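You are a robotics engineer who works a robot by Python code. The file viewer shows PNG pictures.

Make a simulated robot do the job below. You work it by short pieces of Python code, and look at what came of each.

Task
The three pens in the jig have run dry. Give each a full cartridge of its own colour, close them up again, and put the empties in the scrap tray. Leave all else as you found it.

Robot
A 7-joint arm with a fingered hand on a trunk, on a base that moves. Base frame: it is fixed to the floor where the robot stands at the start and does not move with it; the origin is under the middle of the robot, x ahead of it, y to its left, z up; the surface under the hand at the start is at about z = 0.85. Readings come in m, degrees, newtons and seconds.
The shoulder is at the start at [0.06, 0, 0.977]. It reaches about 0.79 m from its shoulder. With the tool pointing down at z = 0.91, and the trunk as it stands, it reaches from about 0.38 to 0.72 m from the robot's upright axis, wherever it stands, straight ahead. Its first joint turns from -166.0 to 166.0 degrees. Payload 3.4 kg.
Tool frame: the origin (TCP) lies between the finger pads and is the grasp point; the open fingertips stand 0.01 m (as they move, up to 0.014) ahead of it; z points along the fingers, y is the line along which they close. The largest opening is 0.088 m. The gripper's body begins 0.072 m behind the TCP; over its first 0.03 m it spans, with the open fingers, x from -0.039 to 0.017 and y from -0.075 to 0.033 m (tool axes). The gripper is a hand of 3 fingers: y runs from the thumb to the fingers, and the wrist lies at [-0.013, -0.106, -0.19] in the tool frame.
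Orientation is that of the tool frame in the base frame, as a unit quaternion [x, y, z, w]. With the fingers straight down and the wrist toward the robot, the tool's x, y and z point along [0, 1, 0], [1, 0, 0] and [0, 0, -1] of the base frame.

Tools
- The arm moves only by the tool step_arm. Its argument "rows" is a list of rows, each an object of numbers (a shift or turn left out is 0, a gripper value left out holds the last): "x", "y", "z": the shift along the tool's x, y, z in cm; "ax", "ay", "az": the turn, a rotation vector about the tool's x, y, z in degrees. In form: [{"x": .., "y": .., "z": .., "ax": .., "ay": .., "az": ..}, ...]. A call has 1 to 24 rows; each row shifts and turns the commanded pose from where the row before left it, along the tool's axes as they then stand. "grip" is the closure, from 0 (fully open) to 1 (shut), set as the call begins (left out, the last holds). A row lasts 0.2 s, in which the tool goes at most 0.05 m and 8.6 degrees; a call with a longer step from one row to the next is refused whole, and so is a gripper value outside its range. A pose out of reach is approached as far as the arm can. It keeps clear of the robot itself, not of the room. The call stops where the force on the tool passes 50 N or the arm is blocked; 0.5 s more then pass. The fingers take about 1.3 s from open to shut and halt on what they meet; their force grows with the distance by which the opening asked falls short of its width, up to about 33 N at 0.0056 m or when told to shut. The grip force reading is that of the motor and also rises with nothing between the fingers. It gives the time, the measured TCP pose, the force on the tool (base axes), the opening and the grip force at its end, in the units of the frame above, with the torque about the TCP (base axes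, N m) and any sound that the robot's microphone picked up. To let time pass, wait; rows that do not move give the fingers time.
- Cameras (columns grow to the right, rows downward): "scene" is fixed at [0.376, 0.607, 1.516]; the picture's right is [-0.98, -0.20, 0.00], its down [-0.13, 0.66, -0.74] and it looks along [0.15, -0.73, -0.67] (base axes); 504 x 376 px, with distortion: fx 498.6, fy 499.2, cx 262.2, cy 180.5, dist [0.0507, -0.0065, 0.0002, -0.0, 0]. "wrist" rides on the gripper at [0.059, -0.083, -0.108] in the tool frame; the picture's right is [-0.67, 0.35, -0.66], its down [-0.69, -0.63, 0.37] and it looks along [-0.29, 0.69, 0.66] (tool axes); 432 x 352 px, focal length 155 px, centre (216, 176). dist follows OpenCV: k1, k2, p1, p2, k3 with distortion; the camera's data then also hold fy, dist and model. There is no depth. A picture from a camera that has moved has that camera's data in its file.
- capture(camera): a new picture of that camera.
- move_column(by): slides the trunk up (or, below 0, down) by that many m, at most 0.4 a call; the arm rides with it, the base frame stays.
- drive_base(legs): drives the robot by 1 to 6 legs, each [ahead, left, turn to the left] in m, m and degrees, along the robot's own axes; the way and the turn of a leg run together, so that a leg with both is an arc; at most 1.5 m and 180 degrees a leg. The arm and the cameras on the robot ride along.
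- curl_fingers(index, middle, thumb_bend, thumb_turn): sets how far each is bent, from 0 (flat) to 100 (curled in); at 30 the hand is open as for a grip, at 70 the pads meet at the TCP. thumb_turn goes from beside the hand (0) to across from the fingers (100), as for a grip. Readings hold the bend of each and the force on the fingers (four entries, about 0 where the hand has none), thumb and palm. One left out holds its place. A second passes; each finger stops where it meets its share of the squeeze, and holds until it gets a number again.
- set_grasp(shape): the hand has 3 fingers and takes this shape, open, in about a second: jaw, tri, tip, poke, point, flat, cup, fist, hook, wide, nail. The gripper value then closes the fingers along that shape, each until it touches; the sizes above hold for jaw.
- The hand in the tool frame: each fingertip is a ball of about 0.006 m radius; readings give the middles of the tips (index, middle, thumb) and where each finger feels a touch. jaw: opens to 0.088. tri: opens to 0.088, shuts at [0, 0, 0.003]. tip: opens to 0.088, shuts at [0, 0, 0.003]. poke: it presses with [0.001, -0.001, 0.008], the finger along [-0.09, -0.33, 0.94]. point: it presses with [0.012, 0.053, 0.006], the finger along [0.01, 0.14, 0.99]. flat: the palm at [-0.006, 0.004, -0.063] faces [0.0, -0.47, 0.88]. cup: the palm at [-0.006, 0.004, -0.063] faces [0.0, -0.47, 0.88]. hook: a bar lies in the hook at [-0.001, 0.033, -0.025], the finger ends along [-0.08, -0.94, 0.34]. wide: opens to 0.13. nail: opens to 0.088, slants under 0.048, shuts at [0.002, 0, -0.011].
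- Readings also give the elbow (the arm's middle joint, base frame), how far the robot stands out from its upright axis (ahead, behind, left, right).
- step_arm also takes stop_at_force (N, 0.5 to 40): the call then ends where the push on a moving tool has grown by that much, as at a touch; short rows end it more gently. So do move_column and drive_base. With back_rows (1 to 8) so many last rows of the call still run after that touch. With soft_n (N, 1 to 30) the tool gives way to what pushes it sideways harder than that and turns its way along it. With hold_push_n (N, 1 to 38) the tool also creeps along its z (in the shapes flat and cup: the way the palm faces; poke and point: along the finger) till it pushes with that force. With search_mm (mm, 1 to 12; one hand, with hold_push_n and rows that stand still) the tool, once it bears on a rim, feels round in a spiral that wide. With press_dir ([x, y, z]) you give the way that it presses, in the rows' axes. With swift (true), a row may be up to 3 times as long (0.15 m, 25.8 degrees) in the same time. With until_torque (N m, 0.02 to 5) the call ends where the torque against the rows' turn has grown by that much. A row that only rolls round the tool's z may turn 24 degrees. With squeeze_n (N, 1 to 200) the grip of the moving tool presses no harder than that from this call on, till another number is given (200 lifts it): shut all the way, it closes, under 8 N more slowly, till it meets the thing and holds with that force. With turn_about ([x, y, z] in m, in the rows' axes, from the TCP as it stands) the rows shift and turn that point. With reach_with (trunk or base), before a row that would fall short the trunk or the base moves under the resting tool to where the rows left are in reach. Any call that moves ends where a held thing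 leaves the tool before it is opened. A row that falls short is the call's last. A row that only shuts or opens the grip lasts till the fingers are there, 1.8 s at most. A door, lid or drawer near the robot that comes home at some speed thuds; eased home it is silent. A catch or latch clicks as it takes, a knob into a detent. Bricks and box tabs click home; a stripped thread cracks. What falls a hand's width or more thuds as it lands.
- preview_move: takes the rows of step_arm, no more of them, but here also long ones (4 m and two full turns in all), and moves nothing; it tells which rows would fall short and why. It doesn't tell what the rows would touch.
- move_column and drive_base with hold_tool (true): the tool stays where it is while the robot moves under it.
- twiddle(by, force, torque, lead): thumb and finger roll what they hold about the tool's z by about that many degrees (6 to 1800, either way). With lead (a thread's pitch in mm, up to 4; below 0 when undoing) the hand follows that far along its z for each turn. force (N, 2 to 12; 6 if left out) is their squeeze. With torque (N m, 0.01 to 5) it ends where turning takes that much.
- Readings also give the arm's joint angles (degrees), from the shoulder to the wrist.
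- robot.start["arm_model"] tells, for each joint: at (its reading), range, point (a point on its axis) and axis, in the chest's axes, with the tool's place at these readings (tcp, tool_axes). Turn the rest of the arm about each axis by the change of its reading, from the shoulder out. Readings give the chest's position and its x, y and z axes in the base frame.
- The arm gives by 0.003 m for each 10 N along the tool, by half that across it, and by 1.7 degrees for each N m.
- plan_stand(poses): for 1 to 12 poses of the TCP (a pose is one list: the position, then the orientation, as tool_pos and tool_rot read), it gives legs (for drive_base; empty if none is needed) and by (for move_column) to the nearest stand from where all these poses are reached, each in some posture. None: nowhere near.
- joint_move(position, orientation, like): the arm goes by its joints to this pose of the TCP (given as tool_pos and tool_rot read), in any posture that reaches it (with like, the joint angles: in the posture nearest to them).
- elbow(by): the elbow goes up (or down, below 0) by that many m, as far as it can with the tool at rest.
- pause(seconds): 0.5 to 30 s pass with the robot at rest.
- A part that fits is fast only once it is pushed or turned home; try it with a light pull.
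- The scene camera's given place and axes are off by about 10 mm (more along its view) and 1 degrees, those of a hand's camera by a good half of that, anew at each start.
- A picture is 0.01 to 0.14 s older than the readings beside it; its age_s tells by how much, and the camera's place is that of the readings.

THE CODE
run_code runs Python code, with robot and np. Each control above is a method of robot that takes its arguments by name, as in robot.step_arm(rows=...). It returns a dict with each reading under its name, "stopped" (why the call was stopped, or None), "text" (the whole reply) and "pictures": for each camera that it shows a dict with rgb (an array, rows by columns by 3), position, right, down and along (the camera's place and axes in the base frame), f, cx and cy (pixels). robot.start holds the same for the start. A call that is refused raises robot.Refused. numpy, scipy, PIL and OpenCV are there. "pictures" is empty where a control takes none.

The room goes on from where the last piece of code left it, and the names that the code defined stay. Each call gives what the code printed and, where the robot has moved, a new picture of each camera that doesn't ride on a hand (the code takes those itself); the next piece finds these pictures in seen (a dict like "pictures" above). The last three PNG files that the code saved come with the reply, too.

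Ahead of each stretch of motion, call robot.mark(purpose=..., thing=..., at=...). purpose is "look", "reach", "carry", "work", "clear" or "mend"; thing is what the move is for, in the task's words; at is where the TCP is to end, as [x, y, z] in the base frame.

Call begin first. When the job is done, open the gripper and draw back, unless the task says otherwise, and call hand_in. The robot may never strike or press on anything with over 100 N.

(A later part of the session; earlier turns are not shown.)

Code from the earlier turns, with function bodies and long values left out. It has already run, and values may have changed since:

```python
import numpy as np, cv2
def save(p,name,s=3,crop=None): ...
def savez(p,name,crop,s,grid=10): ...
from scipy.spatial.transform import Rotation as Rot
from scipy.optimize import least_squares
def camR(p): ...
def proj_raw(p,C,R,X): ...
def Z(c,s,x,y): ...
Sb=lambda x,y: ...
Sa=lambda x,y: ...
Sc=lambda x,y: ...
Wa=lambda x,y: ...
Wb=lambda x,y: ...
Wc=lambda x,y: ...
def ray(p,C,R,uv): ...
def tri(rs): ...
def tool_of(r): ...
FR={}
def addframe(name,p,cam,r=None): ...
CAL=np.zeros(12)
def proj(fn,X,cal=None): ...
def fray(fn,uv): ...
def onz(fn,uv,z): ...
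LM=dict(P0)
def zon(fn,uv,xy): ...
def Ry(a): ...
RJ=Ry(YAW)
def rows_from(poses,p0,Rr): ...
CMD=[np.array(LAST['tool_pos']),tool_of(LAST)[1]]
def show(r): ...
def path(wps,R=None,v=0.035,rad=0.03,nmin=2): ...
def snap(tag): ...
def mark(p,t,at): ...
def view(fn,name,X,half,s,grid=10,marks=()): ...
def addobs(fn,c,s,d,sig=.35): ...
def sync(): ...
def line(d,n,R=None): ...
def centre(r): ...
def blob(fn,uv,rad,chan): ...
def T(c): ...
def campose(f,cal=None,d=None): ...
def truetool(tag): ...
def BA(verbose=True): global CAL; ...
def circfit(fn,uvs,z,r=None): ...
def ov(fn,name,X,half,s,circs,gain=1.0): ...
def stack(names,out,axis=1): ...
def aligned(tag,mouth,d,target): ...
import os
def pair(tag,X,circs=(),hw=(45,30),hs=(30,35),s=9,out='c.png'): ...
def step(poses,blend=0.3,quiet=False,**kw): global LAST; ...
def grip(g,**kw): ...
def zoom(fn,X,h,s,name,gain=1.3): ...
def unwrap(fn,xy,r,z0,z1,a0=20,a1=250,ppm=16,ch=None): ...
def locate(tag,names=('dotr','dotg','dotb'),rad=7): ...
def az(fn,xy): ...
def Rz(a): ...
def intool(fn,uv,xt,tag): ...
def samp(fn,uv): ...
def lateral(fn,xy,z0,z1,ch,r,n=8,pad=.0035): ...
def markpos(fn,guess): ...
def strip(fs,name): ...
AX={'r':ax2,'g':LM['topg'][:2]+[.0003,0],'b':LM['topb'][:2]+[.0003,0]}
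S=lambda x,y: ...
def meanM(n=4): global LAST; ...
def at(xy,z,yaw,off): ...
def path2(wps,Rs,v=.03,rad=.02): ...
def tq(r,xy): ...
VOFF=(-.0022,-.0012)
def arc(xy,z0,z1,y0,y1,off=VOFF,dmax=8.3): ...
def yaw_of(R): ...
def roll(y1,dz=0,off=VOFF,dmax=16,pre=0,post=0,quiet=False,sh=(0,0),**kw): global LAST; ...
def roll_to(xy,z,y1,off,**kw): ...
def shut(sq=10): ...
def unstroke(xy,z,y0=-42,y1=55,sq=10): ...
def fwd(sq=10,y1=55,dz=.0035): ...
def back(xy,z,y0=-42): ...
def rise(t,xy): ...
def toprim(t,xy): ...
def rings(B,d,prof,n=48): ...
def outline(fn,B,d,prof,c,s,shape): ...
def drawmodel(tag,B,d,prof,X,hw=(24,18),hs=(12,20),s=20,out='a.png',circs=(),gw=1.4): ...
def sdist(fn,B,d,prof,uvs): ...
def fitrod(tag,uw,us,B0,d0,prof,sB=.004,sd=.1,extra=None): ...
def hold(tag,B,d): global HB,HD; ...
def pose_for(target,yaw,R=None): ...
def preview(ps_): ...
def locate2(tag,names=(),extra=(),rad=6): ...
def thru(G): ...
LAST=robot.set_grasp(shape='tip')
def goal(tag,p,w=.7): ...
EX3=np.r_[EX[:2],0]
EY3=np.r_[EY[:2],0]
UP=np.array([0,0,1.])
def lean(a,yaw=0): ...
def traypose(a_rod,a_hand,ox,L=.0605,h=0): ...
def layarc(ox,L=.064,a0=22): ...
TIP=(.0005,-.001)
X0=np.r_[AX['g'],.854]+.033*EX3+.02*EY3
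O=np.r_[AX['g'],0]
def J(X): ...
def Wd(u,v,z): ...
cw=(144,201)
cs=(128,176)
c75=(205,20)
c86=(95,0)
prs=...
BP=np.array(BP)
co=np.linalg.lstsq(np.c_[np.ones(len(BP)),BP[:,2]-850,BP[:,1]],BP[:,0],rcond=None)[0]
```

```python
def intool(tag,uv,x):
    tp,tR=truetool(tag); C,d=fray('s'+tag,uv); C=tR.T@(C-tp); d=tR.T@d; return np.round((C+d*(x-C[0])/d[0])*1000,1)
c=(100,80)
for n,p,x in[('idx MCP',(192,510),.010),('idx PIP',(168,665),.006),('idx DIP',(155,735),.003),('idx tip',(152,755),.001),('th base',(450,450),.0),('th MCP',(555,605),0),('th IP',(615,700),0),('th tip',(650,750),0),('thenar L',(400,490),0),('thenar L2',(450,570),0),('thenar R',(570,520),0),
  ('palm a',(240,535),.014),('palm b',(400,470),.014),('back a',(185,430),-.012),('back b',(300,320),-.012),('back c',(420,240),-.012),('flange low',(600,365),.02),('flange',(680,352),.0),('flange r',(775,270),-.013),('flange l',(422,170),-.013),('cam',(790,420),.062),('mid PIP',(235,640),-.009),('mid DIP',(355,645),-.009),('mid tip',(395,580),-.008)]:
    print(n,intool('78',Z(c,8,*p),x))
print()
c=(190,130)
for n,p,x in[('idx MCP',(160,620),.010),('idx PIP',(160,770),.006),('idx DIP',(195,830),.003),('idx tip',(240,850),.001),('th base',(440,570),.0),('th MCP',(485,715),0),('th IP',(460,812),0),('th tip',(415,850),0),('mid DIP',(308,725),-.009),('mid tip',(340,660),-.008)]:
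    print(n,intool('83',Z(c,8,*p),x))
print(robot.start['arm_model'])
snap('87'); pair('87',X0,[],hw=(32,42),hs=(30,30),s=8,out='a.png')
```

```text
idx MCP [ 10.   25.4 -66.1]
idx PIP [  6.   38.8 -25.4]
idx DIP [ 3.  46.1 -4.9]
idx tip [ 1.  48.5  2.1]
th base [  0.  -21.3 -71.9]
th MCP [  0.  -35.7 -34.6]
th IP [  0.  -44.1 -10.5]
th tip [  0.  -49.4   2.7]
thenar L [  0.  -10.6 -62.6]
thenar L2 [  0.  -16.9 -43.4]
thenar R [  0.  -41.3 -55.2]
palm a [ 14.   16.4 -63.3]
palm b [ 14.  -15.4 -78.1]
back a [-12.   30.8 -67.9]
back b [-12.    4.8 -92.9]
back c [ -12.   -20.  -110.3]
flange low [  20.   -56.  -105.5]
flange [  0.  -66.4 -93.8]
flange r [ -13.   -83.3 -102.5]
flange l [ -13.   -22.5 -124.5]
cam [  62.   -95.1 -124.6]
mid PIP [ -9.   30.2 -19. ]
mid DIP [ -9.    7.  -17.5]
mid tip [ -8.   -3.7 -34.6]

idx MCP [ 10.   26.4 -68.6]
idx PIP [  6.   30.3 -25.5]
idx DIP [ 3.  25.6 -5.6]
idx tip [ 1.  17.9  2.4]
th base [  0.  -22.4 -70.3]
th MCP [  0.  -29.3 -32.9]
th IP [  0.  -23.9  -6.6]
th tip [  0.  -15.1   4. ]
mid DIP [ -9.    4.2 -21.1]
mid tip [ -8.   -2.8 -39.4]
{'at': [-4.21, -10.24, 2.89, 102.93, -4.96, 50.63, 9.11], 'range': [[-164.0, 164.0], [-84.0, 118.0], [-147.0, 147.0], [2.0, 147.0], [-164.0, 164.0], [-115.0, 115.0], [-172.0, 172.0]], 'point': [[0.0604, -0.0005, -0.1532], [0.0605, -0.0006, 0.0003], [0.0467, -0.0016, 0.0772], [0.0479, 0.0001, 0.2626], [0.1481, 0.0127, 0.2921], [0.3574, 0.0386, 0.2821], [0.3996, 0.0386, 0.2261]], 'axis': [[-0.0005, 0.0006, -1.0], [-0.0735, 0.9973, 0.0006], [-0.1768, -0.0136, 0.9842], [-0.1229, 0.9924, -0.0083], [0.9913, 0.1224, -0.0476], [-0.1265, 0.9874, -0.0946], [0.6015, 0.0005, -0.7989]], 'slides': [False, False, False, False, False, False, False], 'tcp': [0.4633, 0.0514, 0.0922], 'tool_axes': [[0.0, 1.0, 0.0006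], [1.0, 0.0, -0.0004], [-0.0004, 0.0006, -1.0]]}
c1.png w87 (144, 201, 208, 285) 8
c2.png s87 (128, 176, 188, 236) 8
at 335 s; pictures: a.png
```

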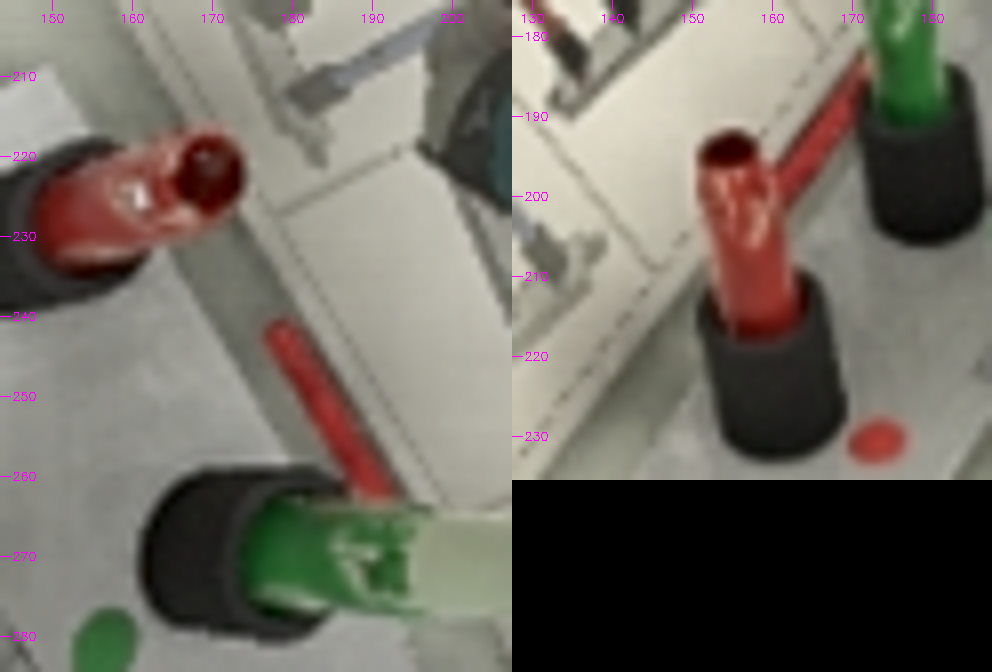

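```python
save(FR['s87']['p'],'a.png',4,(230,90,504,376))
for n,uv,z in[('edge near',(256,375),.85),('edge far',(359,116),.85),('leg foot',(318,326),0),('base corner',(366,366),.25),('base corner',(366,366),.35),('base corner',(366,366),.15)]:
    print(n,onz('s87',uv,z))
```

```text
edge near [0.4464 0.2842 0.85  ]
edge far [ 0.3296 -0.3593  0.85  ]
leg foot [ 0.3621 -0.3389  0.    ]
base corner [ 0.2288 -0.0867  0.25  ]
base corner [ 0.2406 -0.0315  0.35  ]
base corner [ 0.2171 -0.1419  0.15  ]
at 335 s; pictures: a.png
```

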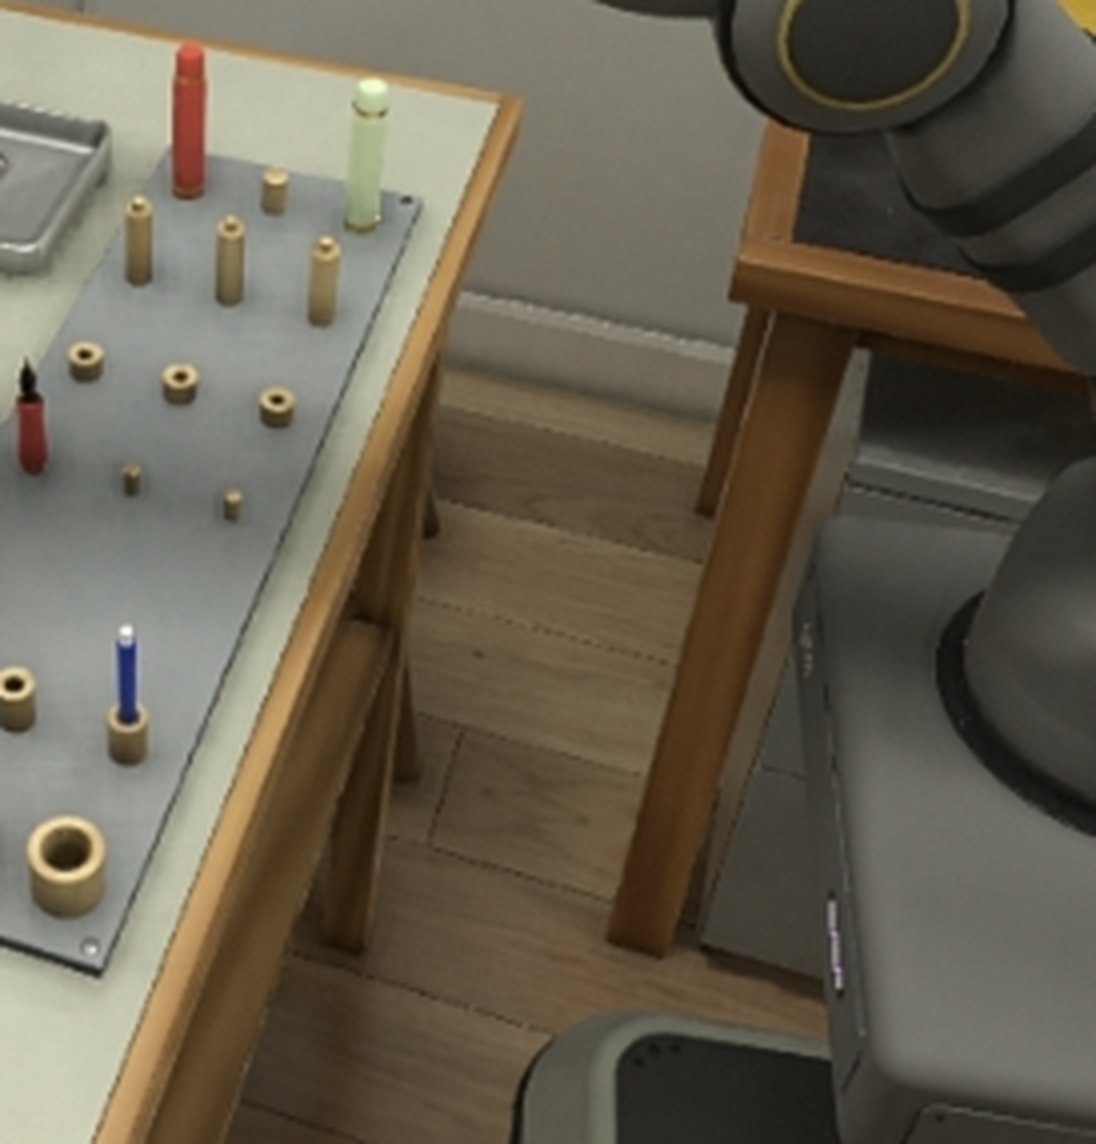

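```python
def caps(pts,rs,n=5):
    out=[]
    for (a,ra),(b,rb) in zip(zip(pts[:-1],rs[:-1]),zip(pts[1:],rs[1:])):
        for t in np.linspace(0,1,n): out.append(list(np.array(a)*(1-t)+np.array(b)*t)+[ra*(1-t)+rb*t])
    return out
BODY=[]
for x in(-13,-2,9): BODY+=caps([(x,24,-70),(x,-5,-88),(x,-30,-100)],[11,14,17])
ax7=np.array([0,.6,.8]); e1=np.array([1.,0,0]); e2=np.cross(ax7,e1)
for s_,rr in((0,30),(-20,32),(-45,28)):
    for a in np.linspace(0,2*np.pi,14,endpoint=False): BODY.append(list(np.array([-13,-52,-116])+s_*ax7+rr*(np.cos(a)*e1+np.sin(a)*e2))+[8])
BODY+=[[-13,-106,-190,45],[62,-95,-122,22]]+caps([(20,-70,-125),(50,-88,-124)],[9,9],3)
MIDC=caps([(-10,26,-67),(-9,27,-20),(-9,7,-18),(-8,-3,-38)],[10,8,7,6.5])
THC=caps([(0,-21,-71),(0,-27,-52),(0,-36,-35),(0,-37,-18),(0,-22,-17)],[12,13,9,8,7])
HANDS={'poke':(np.array(BODY+MIDC+THC+caps([(10,26,-67),(5,13,-26),(2.5,5,-9)],[10,8,7])),np.array([1.5,1,2.4])),
       'point':(np.array(BODY+MIDC+THC+caps([(10,26,-67),(11,42,-28),(12,50,-11)],[10,8,7])),np.array([12,52,0.]))}
MJ=np.array([EX3,EY3,UP])   # base -> jig axes
def clear(S,R,p,tops=(939,939,1020),extra=(),which=False):
    """least gap (mm) of the hand's spheres S at tool pose R (base), p (jig mm)"""
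    X=S[:,:3]@(MJ@R).T+p; r=S[:,3]; D={}
    D['board']=((41.3+.557*(X[:,2]-850))-X[:,0])*.874-r
    D['table']=X[:,2]-850-r
    q=np.c_[np.maximum(np.abs(X[:,0]+6)-29,0),np.maximum(np.abs(X[:,1])-96.5,0),np.maximum(X[:,2]-860,0)]; D['jig']=np.linalg.norm(q,axis=1)-r
    cyl=[('sock%d'%i,0,v,13.5,896) for i,v in enumerate((70,0,-70))]+[('pen%d'%i,0,v,9.5 if t>1010 else 7.7,t) for i,(v,t) in enumerate(zip((70,0,-70),tops))]+list(extra)
    for n,u,v,rr,t in cyl: D[n]=np.hypot(np.maximum(np.hypot(X[:,0]-u,X[:,1]-v)-rr,0),np.maximum(X[:,2]-t,0))-r
    m={k:(v.min(),v.argmin()) for k,v in D.items()}; k=min(m,key=lambda k:m[k][0])
    return (round(m[k][0],1),k,np.round(S[m[k][1],:3])) if which else m[k][0]
def orient(yaw,lu,lv):
    """lu: lean of the wrist toward the board; lv: toward +v"""
    return Rot.from_rotvec(np.radians(lu)*EY3-np.radians(lv)*EX3).as_matrix()@Rz(yaw)@RJ
def pathclear(h,R,vs,tops,tip=(34,857.5),which=False):
    S,t=HANDS[h]; S=S[np.linalg.norm(S[:,:3]-t,axis=1)>14]
    c=[clear(S,R,np.array([tip[0],v,tip[1]])-MJ@R@t,tops,which=which) for v in vs]
    return min(c,key=lambda x:x[0]) if which else min(c)
for h in HANDS:
  for nm,vs,tops in(('push, green off',np.arange(-62,125,8),(939,939,1020)),('push, green on',np.arange(-62,125,8),(939,1002,1020)),('drag, green on',np.arange(12,125,8),(939,1002,1020))):
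    res=[(pathclear(h,orient(y,lu,lv),vs,tops),y,lu,lv) for y in range(-100,-9,10) for lu in range(0,31,5) for lv in range(-20,31,10)]
    res.sort(reverse=True); print(h,nm,[(round(a,1),b,c,d) for a,b,c,d in res[:5]],pathclear(h,orient(*res[0][1:]),vs,tops,which=True))
```

```text
poke push, green off [(np.float64(1.9), -70, 10, 0), (np.float64(-0.1), -70, 5, 0), (np.float64(-0.3), -80, 5, 0), (np.float64(-0.3), -70, 5, 10), (np.float64(-0.8), -70, 15, -10)] (np.float64(1.9), 'sock0', array([  0., -37., -18.]))
poke push, green on [(np.float64(-8.0), -50, 15, 20), (np.float64(-8.0), -50, 15, 10), (np.float64(-8.0), -50, 15, 0), (np.float64(-8.0), -50, 15, -10), (np.float64(-8.0), -50, 10, -20)] (np.float64(-8.0), 'pen1', array([ -42.,  -53., -140.]))
poke drag, green on [(np.float64(2.1), -80, 5, -10), (np.float64(1.9), -70, 10, 0), (np.float64(-0.0), -70, 5, 10), (np.float64(-0.0), -70, 5, 0), (np.float64(-0.1), -80, 0, 0)] (np.float64(2.1), 'pen1', array([ -32.,  -33., -130.]))
point push, green off [(np.float64(-3.0), -70, 30, -20), (np.float64(-3.9), -90, 10, -20), (np.float64(-4.5), -100, 0, -20), (np.float64(-4.8), -80, 20, -20), (np.float64(-6.2), -90, 5, -20)] (np.float64(-3.0), 'sock0', array([ -9.,  12., -18.]))
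point push, green on [(np.float64(-3.0), -70, 30, -20), (np.float64(-4.6), -90, 10, -20), (np.float64(-4.8), -80, 20, -20), (np.float64(-5.2), -100, 0, -20), (np.float64(-6.2), -90, 5, -20)] (np.float64(-3.0), 'sock0', array([ -9.,  12., -18.]))
point drag, green on [(np.float64(-2.9), -70, 30, -20), (np.float64(-3.9), -90, 10, -20), (np.float64(-4.3), -100, 0, -20), (np.float64(-4.4), -80, 20, -20), (np.float64(-5.9), -70, 30, -10)] (np.float64(-2.9), 'sock0', array([ -9.,  12., -18.]))
at 335 s; pictures: none, as the robot has not moved
```

```python
IDXO=caps([(10,26,-67),(7,39,-25),(5.5,46,-6)],[10,8,7]); MIDO=caps([(-10,26,-67),(-9,39,-25),(-9,46,-6)],[10,8,7])
THO=caps([(0,-21,-71),(0,-27,-52),(0,-36,-35),(0,-44,-10.5),(0,-49,2)],[12,13,9,8,6.5])
MIDH=caps([(-10,26,-67),(-9,30,-23),(-9,20,-5),(-9,6,3)],[10,8,7,6.5]); IDXC=caps([(10,26,-67),(7,27,-20),(5,7,-18),(5,-3,-38)],[10,8,7,6.5])
HANDS['open_i']=(np.array(BODY+MIDC+THO+IDXO),np.array([5.,49,2]))
HANDS['open_m']=(np.array(BODY+IDXC+THO+MIDO),np.array([-9.,50,3]))
HANDS['mid_thc']=(np.array(BODY+IDXC+THC+MIDO),np.array([-9.,50,3]))
HANDS['midpoke']=(np.array(BODY+IDXC+THC+caps([(-10,26,-67),(-9,13,-26),(-9,5,-9)],[10,8,7])),np.array([-9.,1,2.4]))
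import itertools,time
t0=time.time()
for h in ('poke','point','open_m','mid_thc'):
  for nm,vs,tops in(('push1',np.array([-62,-45,-30,-15,0,15]),(939,939,1020)),('push2',np.array([15,30,45,60,75,90,105,120,135]),(939,939,1020))):
    res=[(pathclear(h,orient(y,lu,lv),vs,tops),y,lu,lv) for y in range(-130,131,20) for lu in range(0,41,8) for lv in range(-45,46,15)]
    res.sort(reverse=True); print(h,nm,[(float(round(a,1)),b,c,d) for a,b,c,d in res[:6]],pathclear(h,orient(*res[0][1:]),vs,tops,which=True))
print(time.time()-t0)
```

```text
poke push1 [(1.7, -70, 8, 0), (0.0, 90, 0, -15), (-3.1, 90, 0, -30), (-3.2, -70, 0, 0), (-3.6, -70, 8, 15), (-3.7, 110, 0, 0)] (np.float64(1.7), 'sock1', array([  0., -37., -18.]))
poke push2 [(1.9, -70, 8, -15), (1.6, -70, 8, 0), (1.2, -70, 8, -30), (0.1, 90, 0, 15), (-1.1, -90, 0, -15), (-1.6, 110, 0, 30)] (np.float64(1.9), 'sock0', array([  0., -37., -18.]))
point push1 [(1.1, 70, 16, 45), (0.1, 70, 16, 30), (-0.8, 90, 0, 45), (-1.0, 70, 8, 45), (-2.6, -70, 32, -45), (-2.9, -70, 32, -30)] (np.float64(1.1), 'board', array([ -9.,  27., -20.]))
point push2 [(5.4, 70, 8, 45), (4.1, 70, 8, 30), (1.1, 70, 16, 45), (0.1, 70, 16, 30), (-0.8, 90, 0, 45), (-1.1, 70, 0, 45)] (np.float64(5.4), 'board', array([ -9.,  27., -20.]))
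open_m push1 [(5.5, 110, 0, 45), (5.2, 90, 16, 45), (5.1, 110, 0, 30), (4.8, 90, 16, 30), (1.8, -90, 0, -15), (0.7, 90, 8, 45)] (np.float64(5.5), 'sock1', array([  7.,  27., -20.]))
open_m push2 [(5.7, 90, 16, 45), (5.4, 110, 0, 45), (5.1, 110, 0, 30), (4.9, 90, 16, 30), (4.8, -70, 8, -15), (4.4, -70, 16, -45)] (np.float64(5.7), 'board', array([ -9.,  44., -11.]))
mid_thc push1 [(5.5, 110, 0, 45), (5.3, 110, 0, 30), (5.2, 90, 16, 45), (4.8, 90, 16, 30), (4.0, 110, 0, 15), (2.5, -70, 16, -15)] (np.float64(5.5), 'sock1', array([  7.,  27., -20.]))
mid_thc push2 [(5.7, 90, 16, 45), (5.4, 110, 0, 45), (5.3, 110, 0, 30), (4.9, 90, 16, 30), (4.6, -70, 8, -45), (4.4, -70, 16, -45)] (np.float64(5.7), 'board', array([ -9.,  44., -11.]))
10.53506326675415
at 335 s; pictures: none, as the robot has not moved
```

```python
def P7(p,R): return [float(x) for x in np.r_[p,Rot.from_matrix(R).as_quat()]]
def pokepose(v,R,u=34,z=857.5,h='poke'): return Wd(u/1000,v/1000,z/1000)-R@HANDS[h][1]/1000,R
Rp=orient(-70,10,0)
need=[at(AX['g'],.957,100,VOFF),at(AX['g'],.957,-100,VOFF),at(AX['r'],.957,-95,VOFF),at(AX['b'],.957,100,VOFF),pokepose(-62,Rp),pokepose(125,Rp),
      (np.r_[AX['r'],.97],lean(90)),(np.array([.4091,-.2214,.9125]),RJ),at(LM['cb'][:2],.923,60,TIP),at(LM['sp2'][:2],.88,60,VOFF),traypose(72,28,0)]
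r=robot.plan_stand(poses=[P7(*x) for x in need]); print(r if not isinstance(r,dict) else {k:v for k,v in r.items() if k!='pictures'})
r=robot.plan_stand(poses=[P7(*x) for x in need[:7]]); print(r if not isinstance(r,dict) else {k:v for k,v in r.items() if k!='pictures'})
C,d=fray('s87',(322.5,245.5))
for z in np.arange(.1,.85,.1): print(np.round(C+d*(z-C[2])/d[2],3))
```

```text
{'stopped': None, 'text': 'legs: [[0.3, 0.075, 0.0]]\nby: -0.1', 'legs': [[0.3, 0.075, 0.0]], 'by': -0.1}
{'stopped': None, 'text': 'legs: [[0.3, 0.0, 0.0]]\nby: -0.1', 'legs': [[0.3, 0.0, 0.0]], 'by': -0.1}
[ 0.378 -0.609  0.1  ]
[ 0.378 -0.523  0.2  ]
[ 0.378 -0.436  0.3  ]
[ 0.378 -0.35   0.4  ]
[ 0.377 -0.263  0.5  ]
[ 0.377 -0.177  0.6  ]
[ 0.377 -0.091  0.7  ]
[ 0.377 -0.004  0.8  ]
at 335 s; pictures: scene
```

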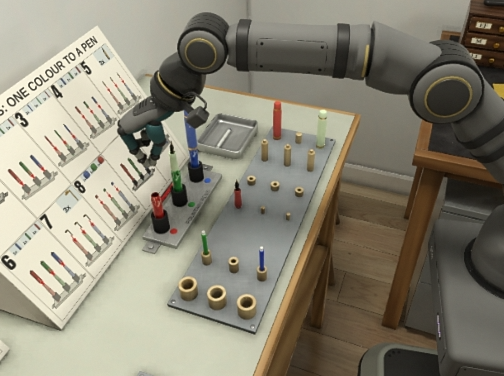

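```python
AM=robot.start['arm_model']; q0=np.array(AM['at']); PT=np.array(AM['point']); AXS=np.array(AM['axis']); AXS/=np.linalg.norm(AXS,axis=1)[:,None]; RNG=np.array(AM['range'])
def fk(q):
    R=np.eye(3); t=np.zeros(3); pts=[]
    for i in range(7):
        pts.append(R@PT[i]+t); Q=Rot.from_rotvec(AXS[i]*np.radians(q[i]-q0[i])).as_matrix(); t=R@(PT[i]-Q@PT[i])+t; R=R@Q
    return R@np.array(AM['tcp'])+t,R@np.array(AM['tool_axes']).T,np.array(pts)
def ik(p,R,chest,hd=0,qi=None,w=.002):
    qi=np.array(LAST['joint angles'] if qi is None else qi,float); Q=Rz(-hd); p=Q@(np.array(p)-chest); R=Q@R
    def f(q):
        a,b,_=fk(q); return np.r_[(a-p)*1000,Rot.from_matrix(b@R.T).as_rotvec(degrees=True)*2,(q-qi)*w,q[2]*w*2]
    s=least_squares(f,np.clip(qi,RNG[:,0]+.1,RNG[:,1]-.1),bounds=(RNG[:,0],RNG[:,1])); return s.x,np.linalg.norm(s.fun[:6])
a,b,_=fk(LAST['joint angles']); print(a+LAST['chest position'],LAST['tool_pos'])
ch=np.array(LAST['chest position'])
for y in(55,60,65,70,80,-42,-50,-60):
    p,R=at(AX['r'],.957,y,VOFF); q,e=ik(p,R,ch); r=robot.preview_move(rows=rows_from([(p,R)],*CMD)); print(y,np.round(q),round(e,1),'|',r['text'].split('\n')[0][:260])
```

```text
[0.6593 0.054  1.0102] [0.6589, 0.0545, 1.011]
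55 [  6.  50.   8.  41.  23.  65. -53.] 0.0 | every row is in reach
60 [  6.  54.   8.  34.  24.  70. -57.] 0.0 | every row is in reach
65 [  5.  62.   8.  20.  24.  78. -59.] 0.0 | every row is in reach
70 [  6.  66.  17.  14.  17.  82. -62.] 3.4 | would fall short: row 1 (row 1: the arm is stretched; short by 0.006 m and 6.0 degrees; the last pose is in reach with the trunk moved by 0.05 m; with reach_with the robot looks for a place from which the rows are in reach)
80 [  8.  67.  27.  14.  10.  84. -70.] 11.4 | would fall short: row 1 (row 1: the arm is stretched; short by 0.015 m and 18.0 degrees; no clear posture reaches the last pose from here; it does with the base 0.1 m ahead and 0.0 to the left; it does with the tool turned by [13.0, -27.0, 0.0] degrees about t
-42 [-16.  54.  -6.  34. -29.  76.  68.] 0.0 | every row is in reach
-50 [-15.  65.  -4.  14. -32.  88.  71.] 1.7 | would fall short: row 1 (row 1: the arm is stretched; short by 0.002 m and 3.0 degrees; the last pose is in reach with the trunk moved by 0.05 m; with reach_with the robot looks for a place from which the rows are in reach)
-60 [-16.  66.  -4.  14. -33.  91.  80.] 9.6 | would fall short: row 1 (row 1: the arm is stretched; short by 0.01 m and 15.0 degrees; no clear posture reaches the last pose from here; it does with the base 0.1 m ahead and 0.0 to the left; it does with the tool turned by [10.0, -28.0, 0.0] degrees about th
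at 335 s; pictures: scene
```

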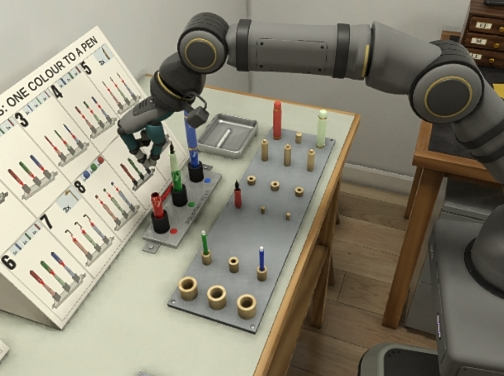

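```python
nms=['g+100','g-100','r-95','b+100','poke0','poke1','horiz','kp3','cb','sp2','tray']
for dx,dy,hd,dz in[(.13,.0,-9.4,.1),(.135,.06,-9.4,.1),(.135,.06,-9.4,.05),(.14,.09,-9.4,.1),(.11,.05,0,.1)]:
    ch=np.array([dx,dy,.977+dz]); out=[]
    for n,(p,R) in zip(nms,need):
        q,e=ik(p,R,ch,hd); out.append('%s j4 %d j6 %d j7 %d e%.0f'%(n,q[3],q[5],q[6],e))
    print((dx,dy,hd,dz),'gap to rail line %.3f'%(.402-(dx*.987-dy*.163)-.245)); print('   ',' | '.join(out))
```

```text
(0.13, 0.0, -9.4, 0.1) gap to rail line 0.029
    g+100 j4 78 j6 73 j7 -113 e0 | g-100 j4 74 j6 84 j7 126 e0 | r-95 j4 65 j6 89 j7 127 e0 | b+100 j4 75 j6 79 j7 -118 e0 | poke0 j4 80 j6 59 j7 98 e0 | poke1 j4 45 j6 83 j7 104 e0 | horiz j4 77 j6 91 j7 46 e0 | kp3 j4 146 j6 29 j7 -115 e0 | cb j4 146 j6 21 j7 -100 e2 | sp2 j4 140 j6 36 j7 -131 e0 | tray j4 122 j6 -15 j7 -71 e0
(0.135, 0.06, -9.4, 0.1) gap to rail line 0.034
    g+100 j4 74 j6 78 j7 -117 e0 | g-100 j4 79 j6 79 j7 122 e0 | r-95 j4 74 j6 82 j7 124 e0 | b+100 j4 66 j6 85 j7 -122 e0 | poke0 j4 81 j6 54 j7 93 e0 | poke1 j4 60 j6 74 j7 103 e0 | horiz j4 90 j6 87 j7 52 e0 | kp3 j4 134 j6 34 j7 -114 e0 | cb j4 146 j6 25 j7 -95 e6 | sp2 j4 135 j6 42 j7 -132 e0 | tray j4 118 j6 -9 j7 -41 e0
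(0.135, 0.06, -9.4, 0.05) gap to rail line 0.034
    g+100 j4 70 j6 85 j7 -114 e0 | g-100 j4 75 j6 86 j7 119 e0 | r-95 j4 70 j6 89 j7 120 e0 | b+100 j4 62 j6 92 j7 -118 e0 | poke0 j4 81 j6 60 j7 89 e0 | poke1 j4 60 j6 79 j7 100 e0 | horiz j4 92 j6 88 j7 47 e0 | kp3 j4 132 j6 39 j7 -99 e0 | cb j4 146 j6 37 j7 -91 e0 | sp2 j4 135 j6 49 j7 -121 e0 | tray j4 118 j6 13 j7 70 e0
(0.14, 0.09, -9.4, 0.1) gap to rail line 0.033
    g+100 j4 71 j6 81 j7 -119 e0 | g-100 j4 81 j6 76 j7 120 e0 | r-95 j4 78 j6 79 j7 122 e0 | b+100 j4 62 j6 88 j7 -123 e0 | poke0 j4 82 j6 52 j7 90 e0 | poke1 j4 66 j6 70 j7 102 e0 | horiz j4 95 j6 85 j7 55 e0 | kp3 j4 128 j6 37 j7 -113 e0 | cb j4 146 j6 29 j7 -99 e7 | sp2 j4 132 j6 45 j7 -133 e0 | tray j4 116 j6 -9 j7 -35 e0
(0.11, 0.05, 0, 0.1) gap to rail line 0.057
    g+100 j4 64 j6 81 j7 -114 e0 | g-100 j4 70 j6 82 j7 119 e0 | r-95 j4 64 j6 85 j7 120 e0 | b+100 j4 56 j6 88 j7 -119 e0 | poke0 j4 72 j6 58 j7 90 e0 | poke1 j4 46 j6 79 j7 99 e0 | horiz j4 83 j6 85 j7 48 e0 | kp3 j4 132 j6 32 j7 -111 e0 | cb j4 144 j6 31 j7 -111 e0 | sp2 j4 130 j6 42 j7 -129 e0 | tray j4 112 j6 -6 j7 -29 e0
at 335 s; pictures: none, as the robot has not moved
```

```python
for dx,dy,dz in[(.11,.03,0),(.11,.03,.06),(.11,.03,.12)]:
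    ch=np.array([dx,dy,.977+dz]); print((dx,dy,dz))
    for c in 'rgb':
        print('  ',c,[(y,int(ik(*at(AX[c],.957,y,VOFF),ch)[0][3]),int(ik(*at(AX[c],.957,y,VOFF),ch)[0][6])) for y in(-120,-105,105,120)])
    near=[('poke0',need[4]),('poke1',need[5]),('horiz',need[6]),('kp3',need[7]),('cb20',at(LM['cb'][:2],.923,20,TIP)),('cb90',at(LM['cb'][:2],.923,90,TIP)),('cg20',at(LM['cg'][:2],.923,20,TIP)),('sp2',at(LM['sp2'][:2],.88,90,TIP)),('kp2',at(LM['kp2'][:2],.91,0,TIP)),('tray',need[10])]
    print('  ',' | '.join('%s %s e%.0f'%(n,np.round(ik(p,R,ch)[0][[1,3,5,6]]).astype(int),ik(p,R,ch)[1]) for n,(p,R) in near))
```

```text
(0.11, 0.03, 0)
   r [(-120, 32, 125), (-105, 37, 119), (105, 53, -102), (120, 35, -109)]
   g [(-120, 37, 125), (-105, 54, 116), (105, 51, -108), (120, 33, -116)]
   b [(-120, 47, 120), (-105, 61, 111), (105, 42, -113), (120, 27, -115)]
   poke0 [43 71 70 85] e0 | poke1 [62 38 93 94] e0 | horiz [44 83 89 37] e0 | kp3 [ -8 130  41 -81] e0 | cb20 [-26 144  26   9] e0 | cb90 [  -6  126   62 -104] e0 | cg20 [ -5 126  23  -2] e0 | sp2 [  10  116   70 -124] e0 | kp2 [  0 123  39 -77] e0 | tray [ 16 113  15  31] e0
(0.11, 0.03, 0.06)
   r [(-120, 31, 134), (-105, 49, 125), (105, 61, -107), (120, 47, -115)]
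   g [(-120, 49, 130), (-105, 62, 121), (105, 59, -113), (120, 46, -121)]
   b [(-120, 57, 125), (-105, 69, 116), (105, 53, -118), (120, 38, -127)]
   poke0 [48 73 63 90] e0 | poke1 [65 42 86 98] e0 | horiz [52 82 88 43] e0 | kp3 [  0 135  35 -98] e0 | cb20 [-84 147  84  70] e6 | cb90 [   1  131   53 -114] e0 | cg20 [  2 131  11  -2] e0 | sp2 [  18  119   61 -131] e0 | kp2 [  7 127  32 -93] e0 | tray [ 24 115  15  71] e0
(0.11, 0.03, 0.12)
   r [(-120, 40, 138), (-105, 54, 128), (105, 65, -111), (120, 53, -119)]
   g [(-120, 54, 133), (-105, 66, 125), (105, 64, -117), (120, 52, -125)]
   b [(-120, 61, 128), (-105, 73, 120), (105, 58, -122), (120, 45, -130)]
   poke0 [56 73 57 93] e0 | poke1 [ 72  41  81 101] e0 | horiz [61 78 86 49] e0 | kp3 [  11  136   30 -121] e0 | cb20 [-84 147  78  73] e12 | cb90 [  11  133   45 -126] e0 | cg20 [ 12 133  -1  -3] e0 | sp2 [  28  119   52 -137] e0 | kp2 [  17  128   27 -114] e0 | tray [ 37 114 -10 -36] e0
at 335 s; pictures: none, as the robot has not moved
```

```python
mark('mend','full red cartridge (stand closer to reach it)',CMD[0])
r=robot.drive_base(legs=[[.11,.03,0]],hold_tool=True); LAST=r; print(r['text'])
snap('88')
def locate_free(tag,names=('dotr','dotg','dotb'),rad=7):
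    fn='w'+tag; f=FR[fn]; f['d']=np.zeros(6); uv=[blob(fn,proj(fn,LM[n])[0],rad,'rgb'.index(n[3])) for n in names]; X=np.array([LM[n] for n in names])
    s=least_squares(lambda d:np.r_[((proj_raw(f['p'],*campose(f,CAL,d),X)-uv)/.25).ravel(),d[:3]/[.005,.005,.001],d[3:]/[.0015,.0015,.01]],np.zeros(6),x_scale=.001); f['d']=s.x
    print(tag,'d',np.round(s.x*1000,1),'cost',round(s.cost,1),truetool(tag)[0])
locate_free('88')
pair('88',np.r_[AX['g'],.9],[(np.r_[AX['r'],.939],.0065),(np.r_[AX['g'],.978],.0057),(np.r_[AX['b'],1.006],.008)],hw=(70,80),hs=(50,60),s=5,out='a.png')
```

```text
clock: 337.8
tool_pos: [0.6593, 0.0548, 1.0117]
tool_rot: [0.641, 0.768, -0.004, 0.001]
wrist_force: [-0.9, 0.4, 0.5]
moment: [0.0, -0.02, 0.0]
finger_gap: 0.0
grasp_force: 12.1
shape: tip
bend: [71.0, 100.0, 69.0, 100.0]
finger forces: [0.0, 0.0, 0.1, 0.0, 0.0, 0.0]
fingertips: [[0.0017, 0.0008, 0.0027], [-0.0074, -0.002, -0.0499], [-0.0026, -0.004, 0.0011]]
joint angles: [9.5, 9.5, 9.7, 91.9, 6.8, 42.7, -14.3]
elbow: [0.2483, 0.0229, 1.2261]
trunk travel left (down, up): [-0.45, 0.14]
robot x, y, heading: [0.1119, 0.0325, -0.3]
stands out: [0.587, 0.263, 0.266, 0.266]
chest position: [0.1095, 0.0298, 0.977]
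chest axes: [[1.0, 0.0, 0.0004], [0.0, 1.0, -0.0005], [-0.0004, 0.0005, 1.0]]
88 d [ 1.4 -0.7 -0.5  0.1 -0.1  0.5] cost 0.4 [0.6607 0.0541 1.0112]
c1.png w88 (111, 190, 251, 350) 5
c2.png s88 (127, 124, 227, 244) 5
at 338 s; pictures: scene, a.png
```

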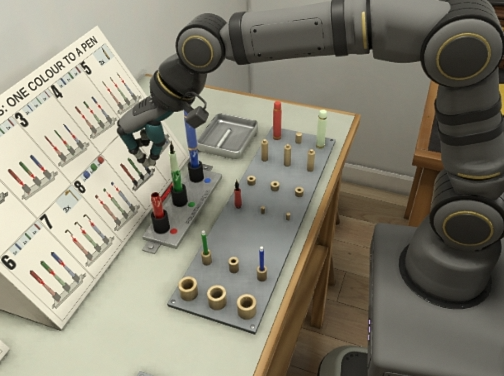

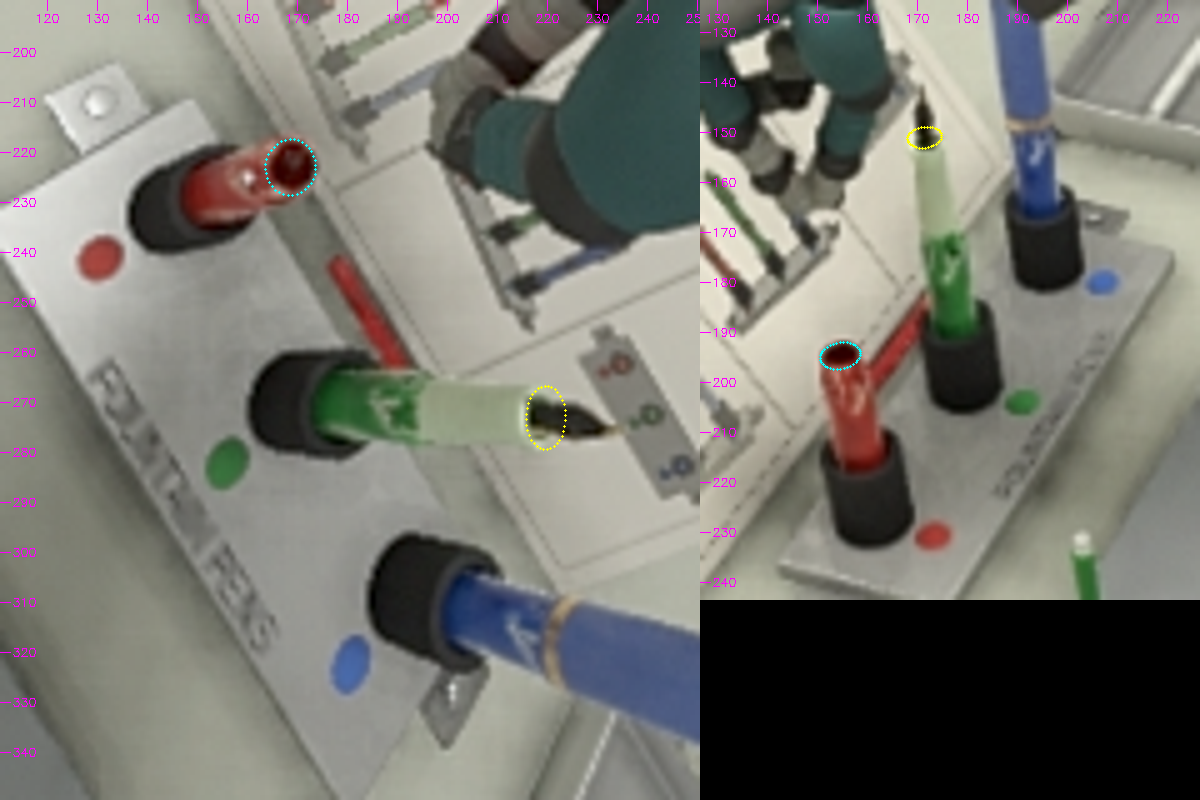

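```python
CMD[0]=.5*(CMD[0]+np.array(LAST['tool_pos']))
p,R=at(AX['g'],.956,-45,(.0032,-.0008)); p=p-[.0007,-.0003,-.0002]
mark('reach','green grip section',p)
LAST=robot.set_grasp(shape='jaw')
ps_=path2([p+[0,0,.045],p],[Rz(-30)@RJ,R],v=.025,rad=.03); preview(ps_); print(len(ps_))
step(ps_,grip=.6,squeeze_n=32,blend=0)
snap('89'); locate('89'); tp,tR=truetool('89'); print('pen in tool',np.round(tR.T@(np.r_[AX['g'],.953]-tp)*1000,1))
pair('89',np.r_[AX['g'],.96],[(np.r_[AX['g'],.939],.0065),(np.r_[AX['g'],.978],.0057)],hw=(45,30),hs=(30,35),out='a.png')
```

```text
every row is in reach
fingertips at the last pose, as now bent (base frame): [[0.675, -0.053, 0.953], [0.662, -0.059, 0.954], [0.615, 0.024, 0.955]]
14
t 342.3 pos [ 0.643  -0.017   0.9573] cmd [ 0.6439 -0.016   0.9562] rot [ -0.3   0.  -45.5] F [0.3, 0.1, 0.2] M [-0.01, 0.02, 0.01] gap 0.0364 gf 0.0 ff [0.1, 0.0, 0.1, 0.0, 0.0, 0.0] stopped None {}
89 d [-0.9  1.5 -1.5  0.4  0.1  0.9] cost 23.0 [ 0.6421 -0.0155  0.9558]
pen in tool [4.8 1.2 2.8]
c1.png w89 (160, 175, 250, 235) 9
c2.png s89 (142, 124, 202, 194) 9
at 342 s; pictures: scene, a.png
```

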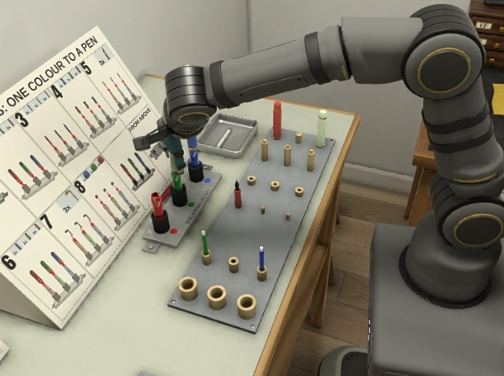

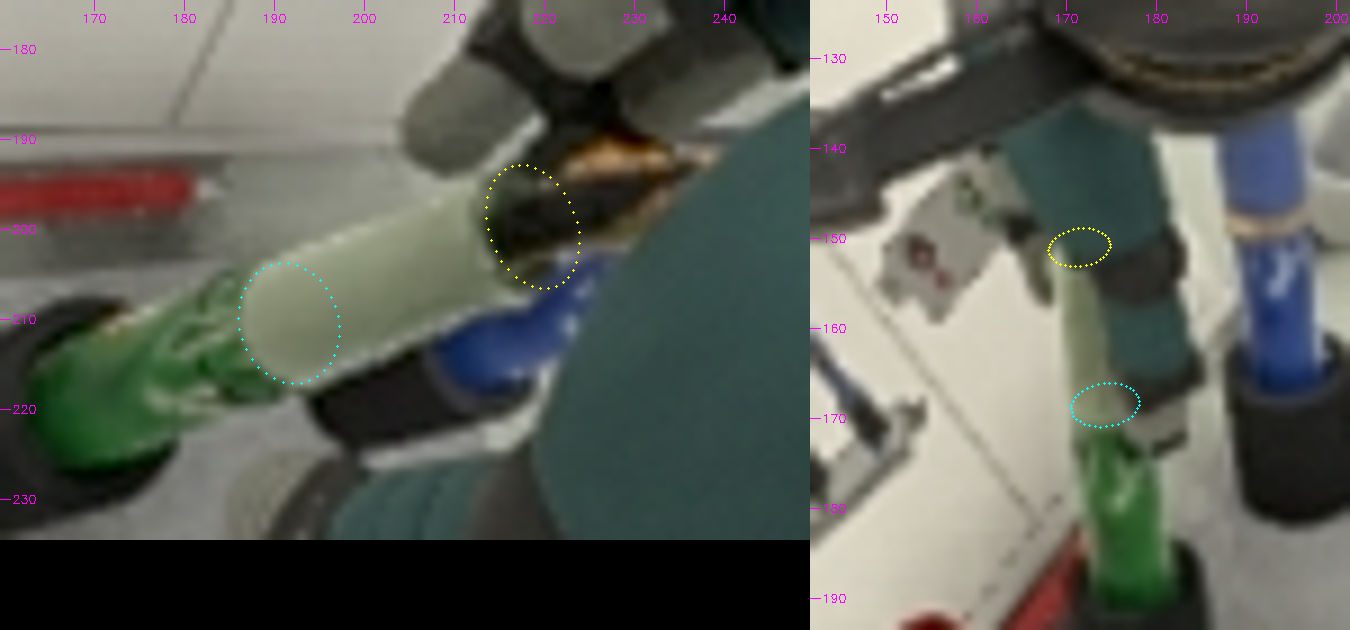

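```python
locate('89',names=('dotr','dotg')); tp,tR=truetool('89'); print('pen in tool',np.round(tR.T@(np.r_[AX['g'],.953]-tp)*1000,1))
pair('89',np.r_[AX['g'],.96],[(np.r_[AX['g'],.939],.0065),(np.r_[AX['g'],.978],.0057)],hw=(45,30),hs=(30,35),out='a.png')
view('w89','b.png',Wd(.036,-.015,.854),(45,18),14)
```

```text
89 d [-1.   1.6 -0.7  0.2  0.1  0. ] cost 2.1 [ 0.642  -0.0154  0.9566]
pen in tool [4.8 1.3 3.6]
c1.png w89 (159, 175, 249, 235) 9
c2.png s89 (142, 124, 202, 194) 9
b.png w89 (117, 179, 207, 215) 14
at 342 s; pictures: a.png, b.png
```

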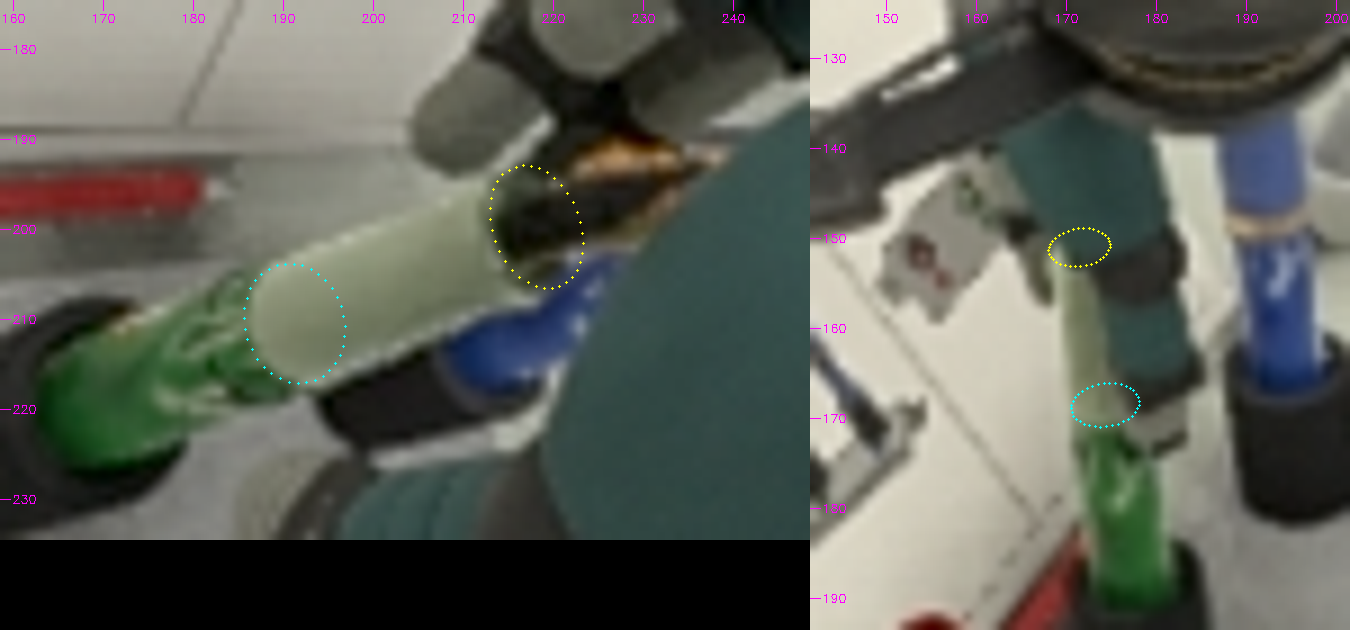

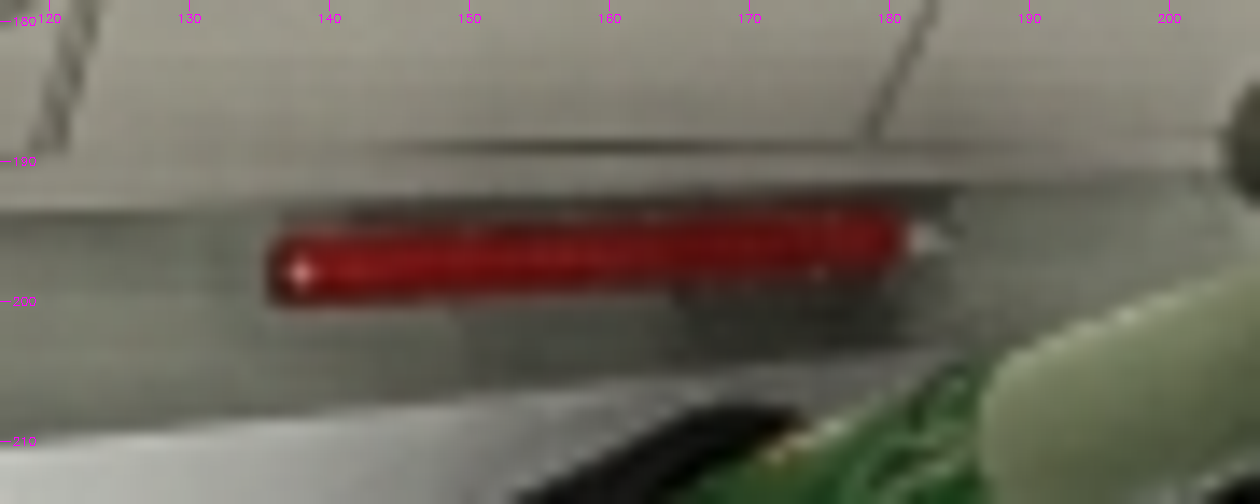

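```python
c=(117,179)
for n,p in[('bottom end',(272,275)),('shoulder',(903,236)),('neck end',(952,235)),('board edge',(200,212)),('board edge',(1000,183))]: print(n,J(onz('w89',Z(c,14,*p),.8537 if 'edge' not in n else .853)))
mark('work','green grip section (unscrew)',np.r_[AX['g'],.957])
step([(CMD[0]+CMD[1]@np.array([.0015,.002,.0003]),CMD[1])],blend=0)
LAST=robot.curl_fingers(index=80,middle=45,thumb_bend=71); show(LAST); print(LAST['fingertips'],LAST['touch'])
if LAST['finger forces'][0]<8: LAST=robot.pause(seconds=.6); show(LAST); print(LAST['fingertips'],LAST['touch'])
snap('90')
ov('w90','a.png',np.r_[AX['g'],.965],(32,22),14,[],1.3)
```

```text
bottom end [ 37.8  21.4 853.7]
shoulder [ 38.1 -46.5 853.7]
neck end [ 37.9 -53.1 853.7]
board edge [ 44.4  26.9 853. ]
board edge [ 44.2 -61.7 853. ]
t 342.9 pos [ 0.6456 -0.0179  0.9566] cmd [ 0.6462 -0.0167  0.9559] rot [ -0.3   0.  -45.4] F [-0.2, -0.2, -1.2] M [-0.03, -0.01, 0.01] gap 0.0364 gf 0.2 ff [0.0, 0.0, 0.0, 0.1, 0.0, 0.0] stopped None {}
t 344.2 pos [ 0.646  -0.0155  0.9561] cmd [ 0.6462 -0.0167  0.9559] rot [ -0.4   0.1 -45.5] F [0.8, 5.1, 0.4] M [0.06, 0.08, -0.04] gap 0.0039 gf 18.0 ff [15.9, 0.0, 0.0, 0.1, 19.8, 0.0] stopped None {}
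[[0.0061, 0.008, 0.0004], [-0.0093, 0.0339, 0.0032], [-0.0008, -0.0089, 0.0027]] [[0.0036, 0.0055, 0.0004], None, [-0.0007, -0.006, 0.0041]]
a.png w90 (179, 184, 243, 228) 14
at 344 s; pictures: scene, a.png
```

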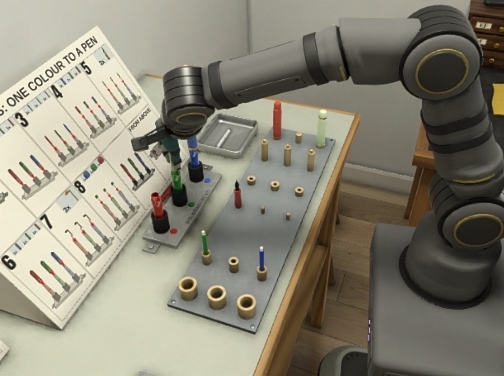

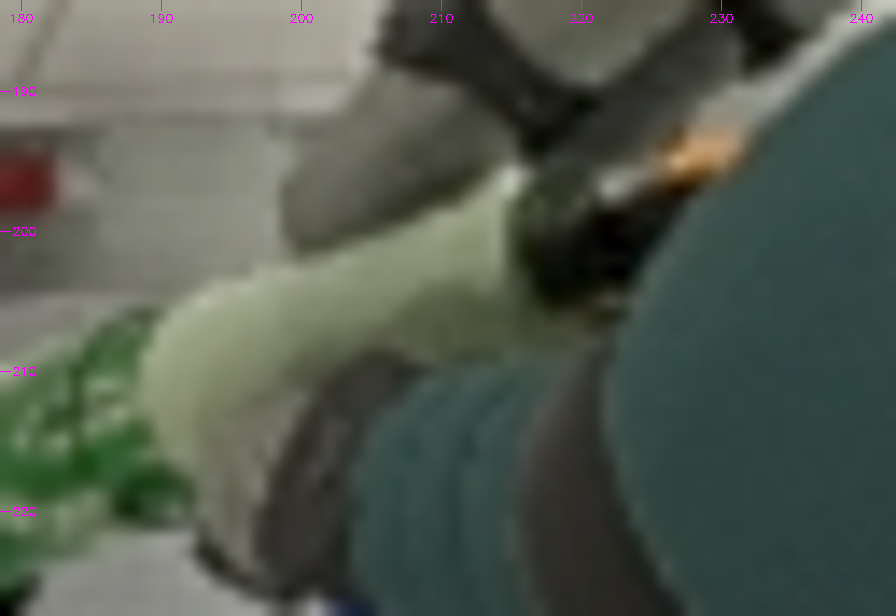

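```python
r=roll(-15,off=(.0022,-.0005),dmax=7,sh=(.001,-.0008)); print(r['fingertips'],r['touch'],tq(r,AX['g']))
snap('91')
names=[]
for i,t in enumerate(['90','91']):
    ov('w'+t,'t%d.png'%i,np.r_[AX['g'],.965],(28,22),14,[],1.3); names.append('t%d.png'%i)
stack(names,'a.png')
for n in names: os.remove(n)
```

```text
t 346.0 pos [ 0.6448 -0.0132  0.9569] cmd [ 0.647  -0.016   0.9559] rot [ -0.4   0.3 -15.2] F [-2.4, 8.4, 0.8] M [0.03, 0.03, -0.04] gap 0.0007 gf 15.1 ff [11.9, 0.1, 0.1, 0.0, 18.7, 0.0] stopped None {}
[[0.0062, 0.0066, -0.0002], [-0.0093, 0.0339, 0.0032], [0.001, -0.0081, 0.0025]] [[0.0026, 0.0065, 0.0018], None, [0.0002, -0.004, 0.0041]] ('torque about pen -0.055', 'F tool', array([ 6.6, -5.7, -0.8]), 'pen in tool', array([0.3, 1.9]))
t0.png w90 (183, 184, 239, 228) 14
t1.png w91 (184, 185, 240, 229) 14
at 346 s; pictures: scene, a.png
```

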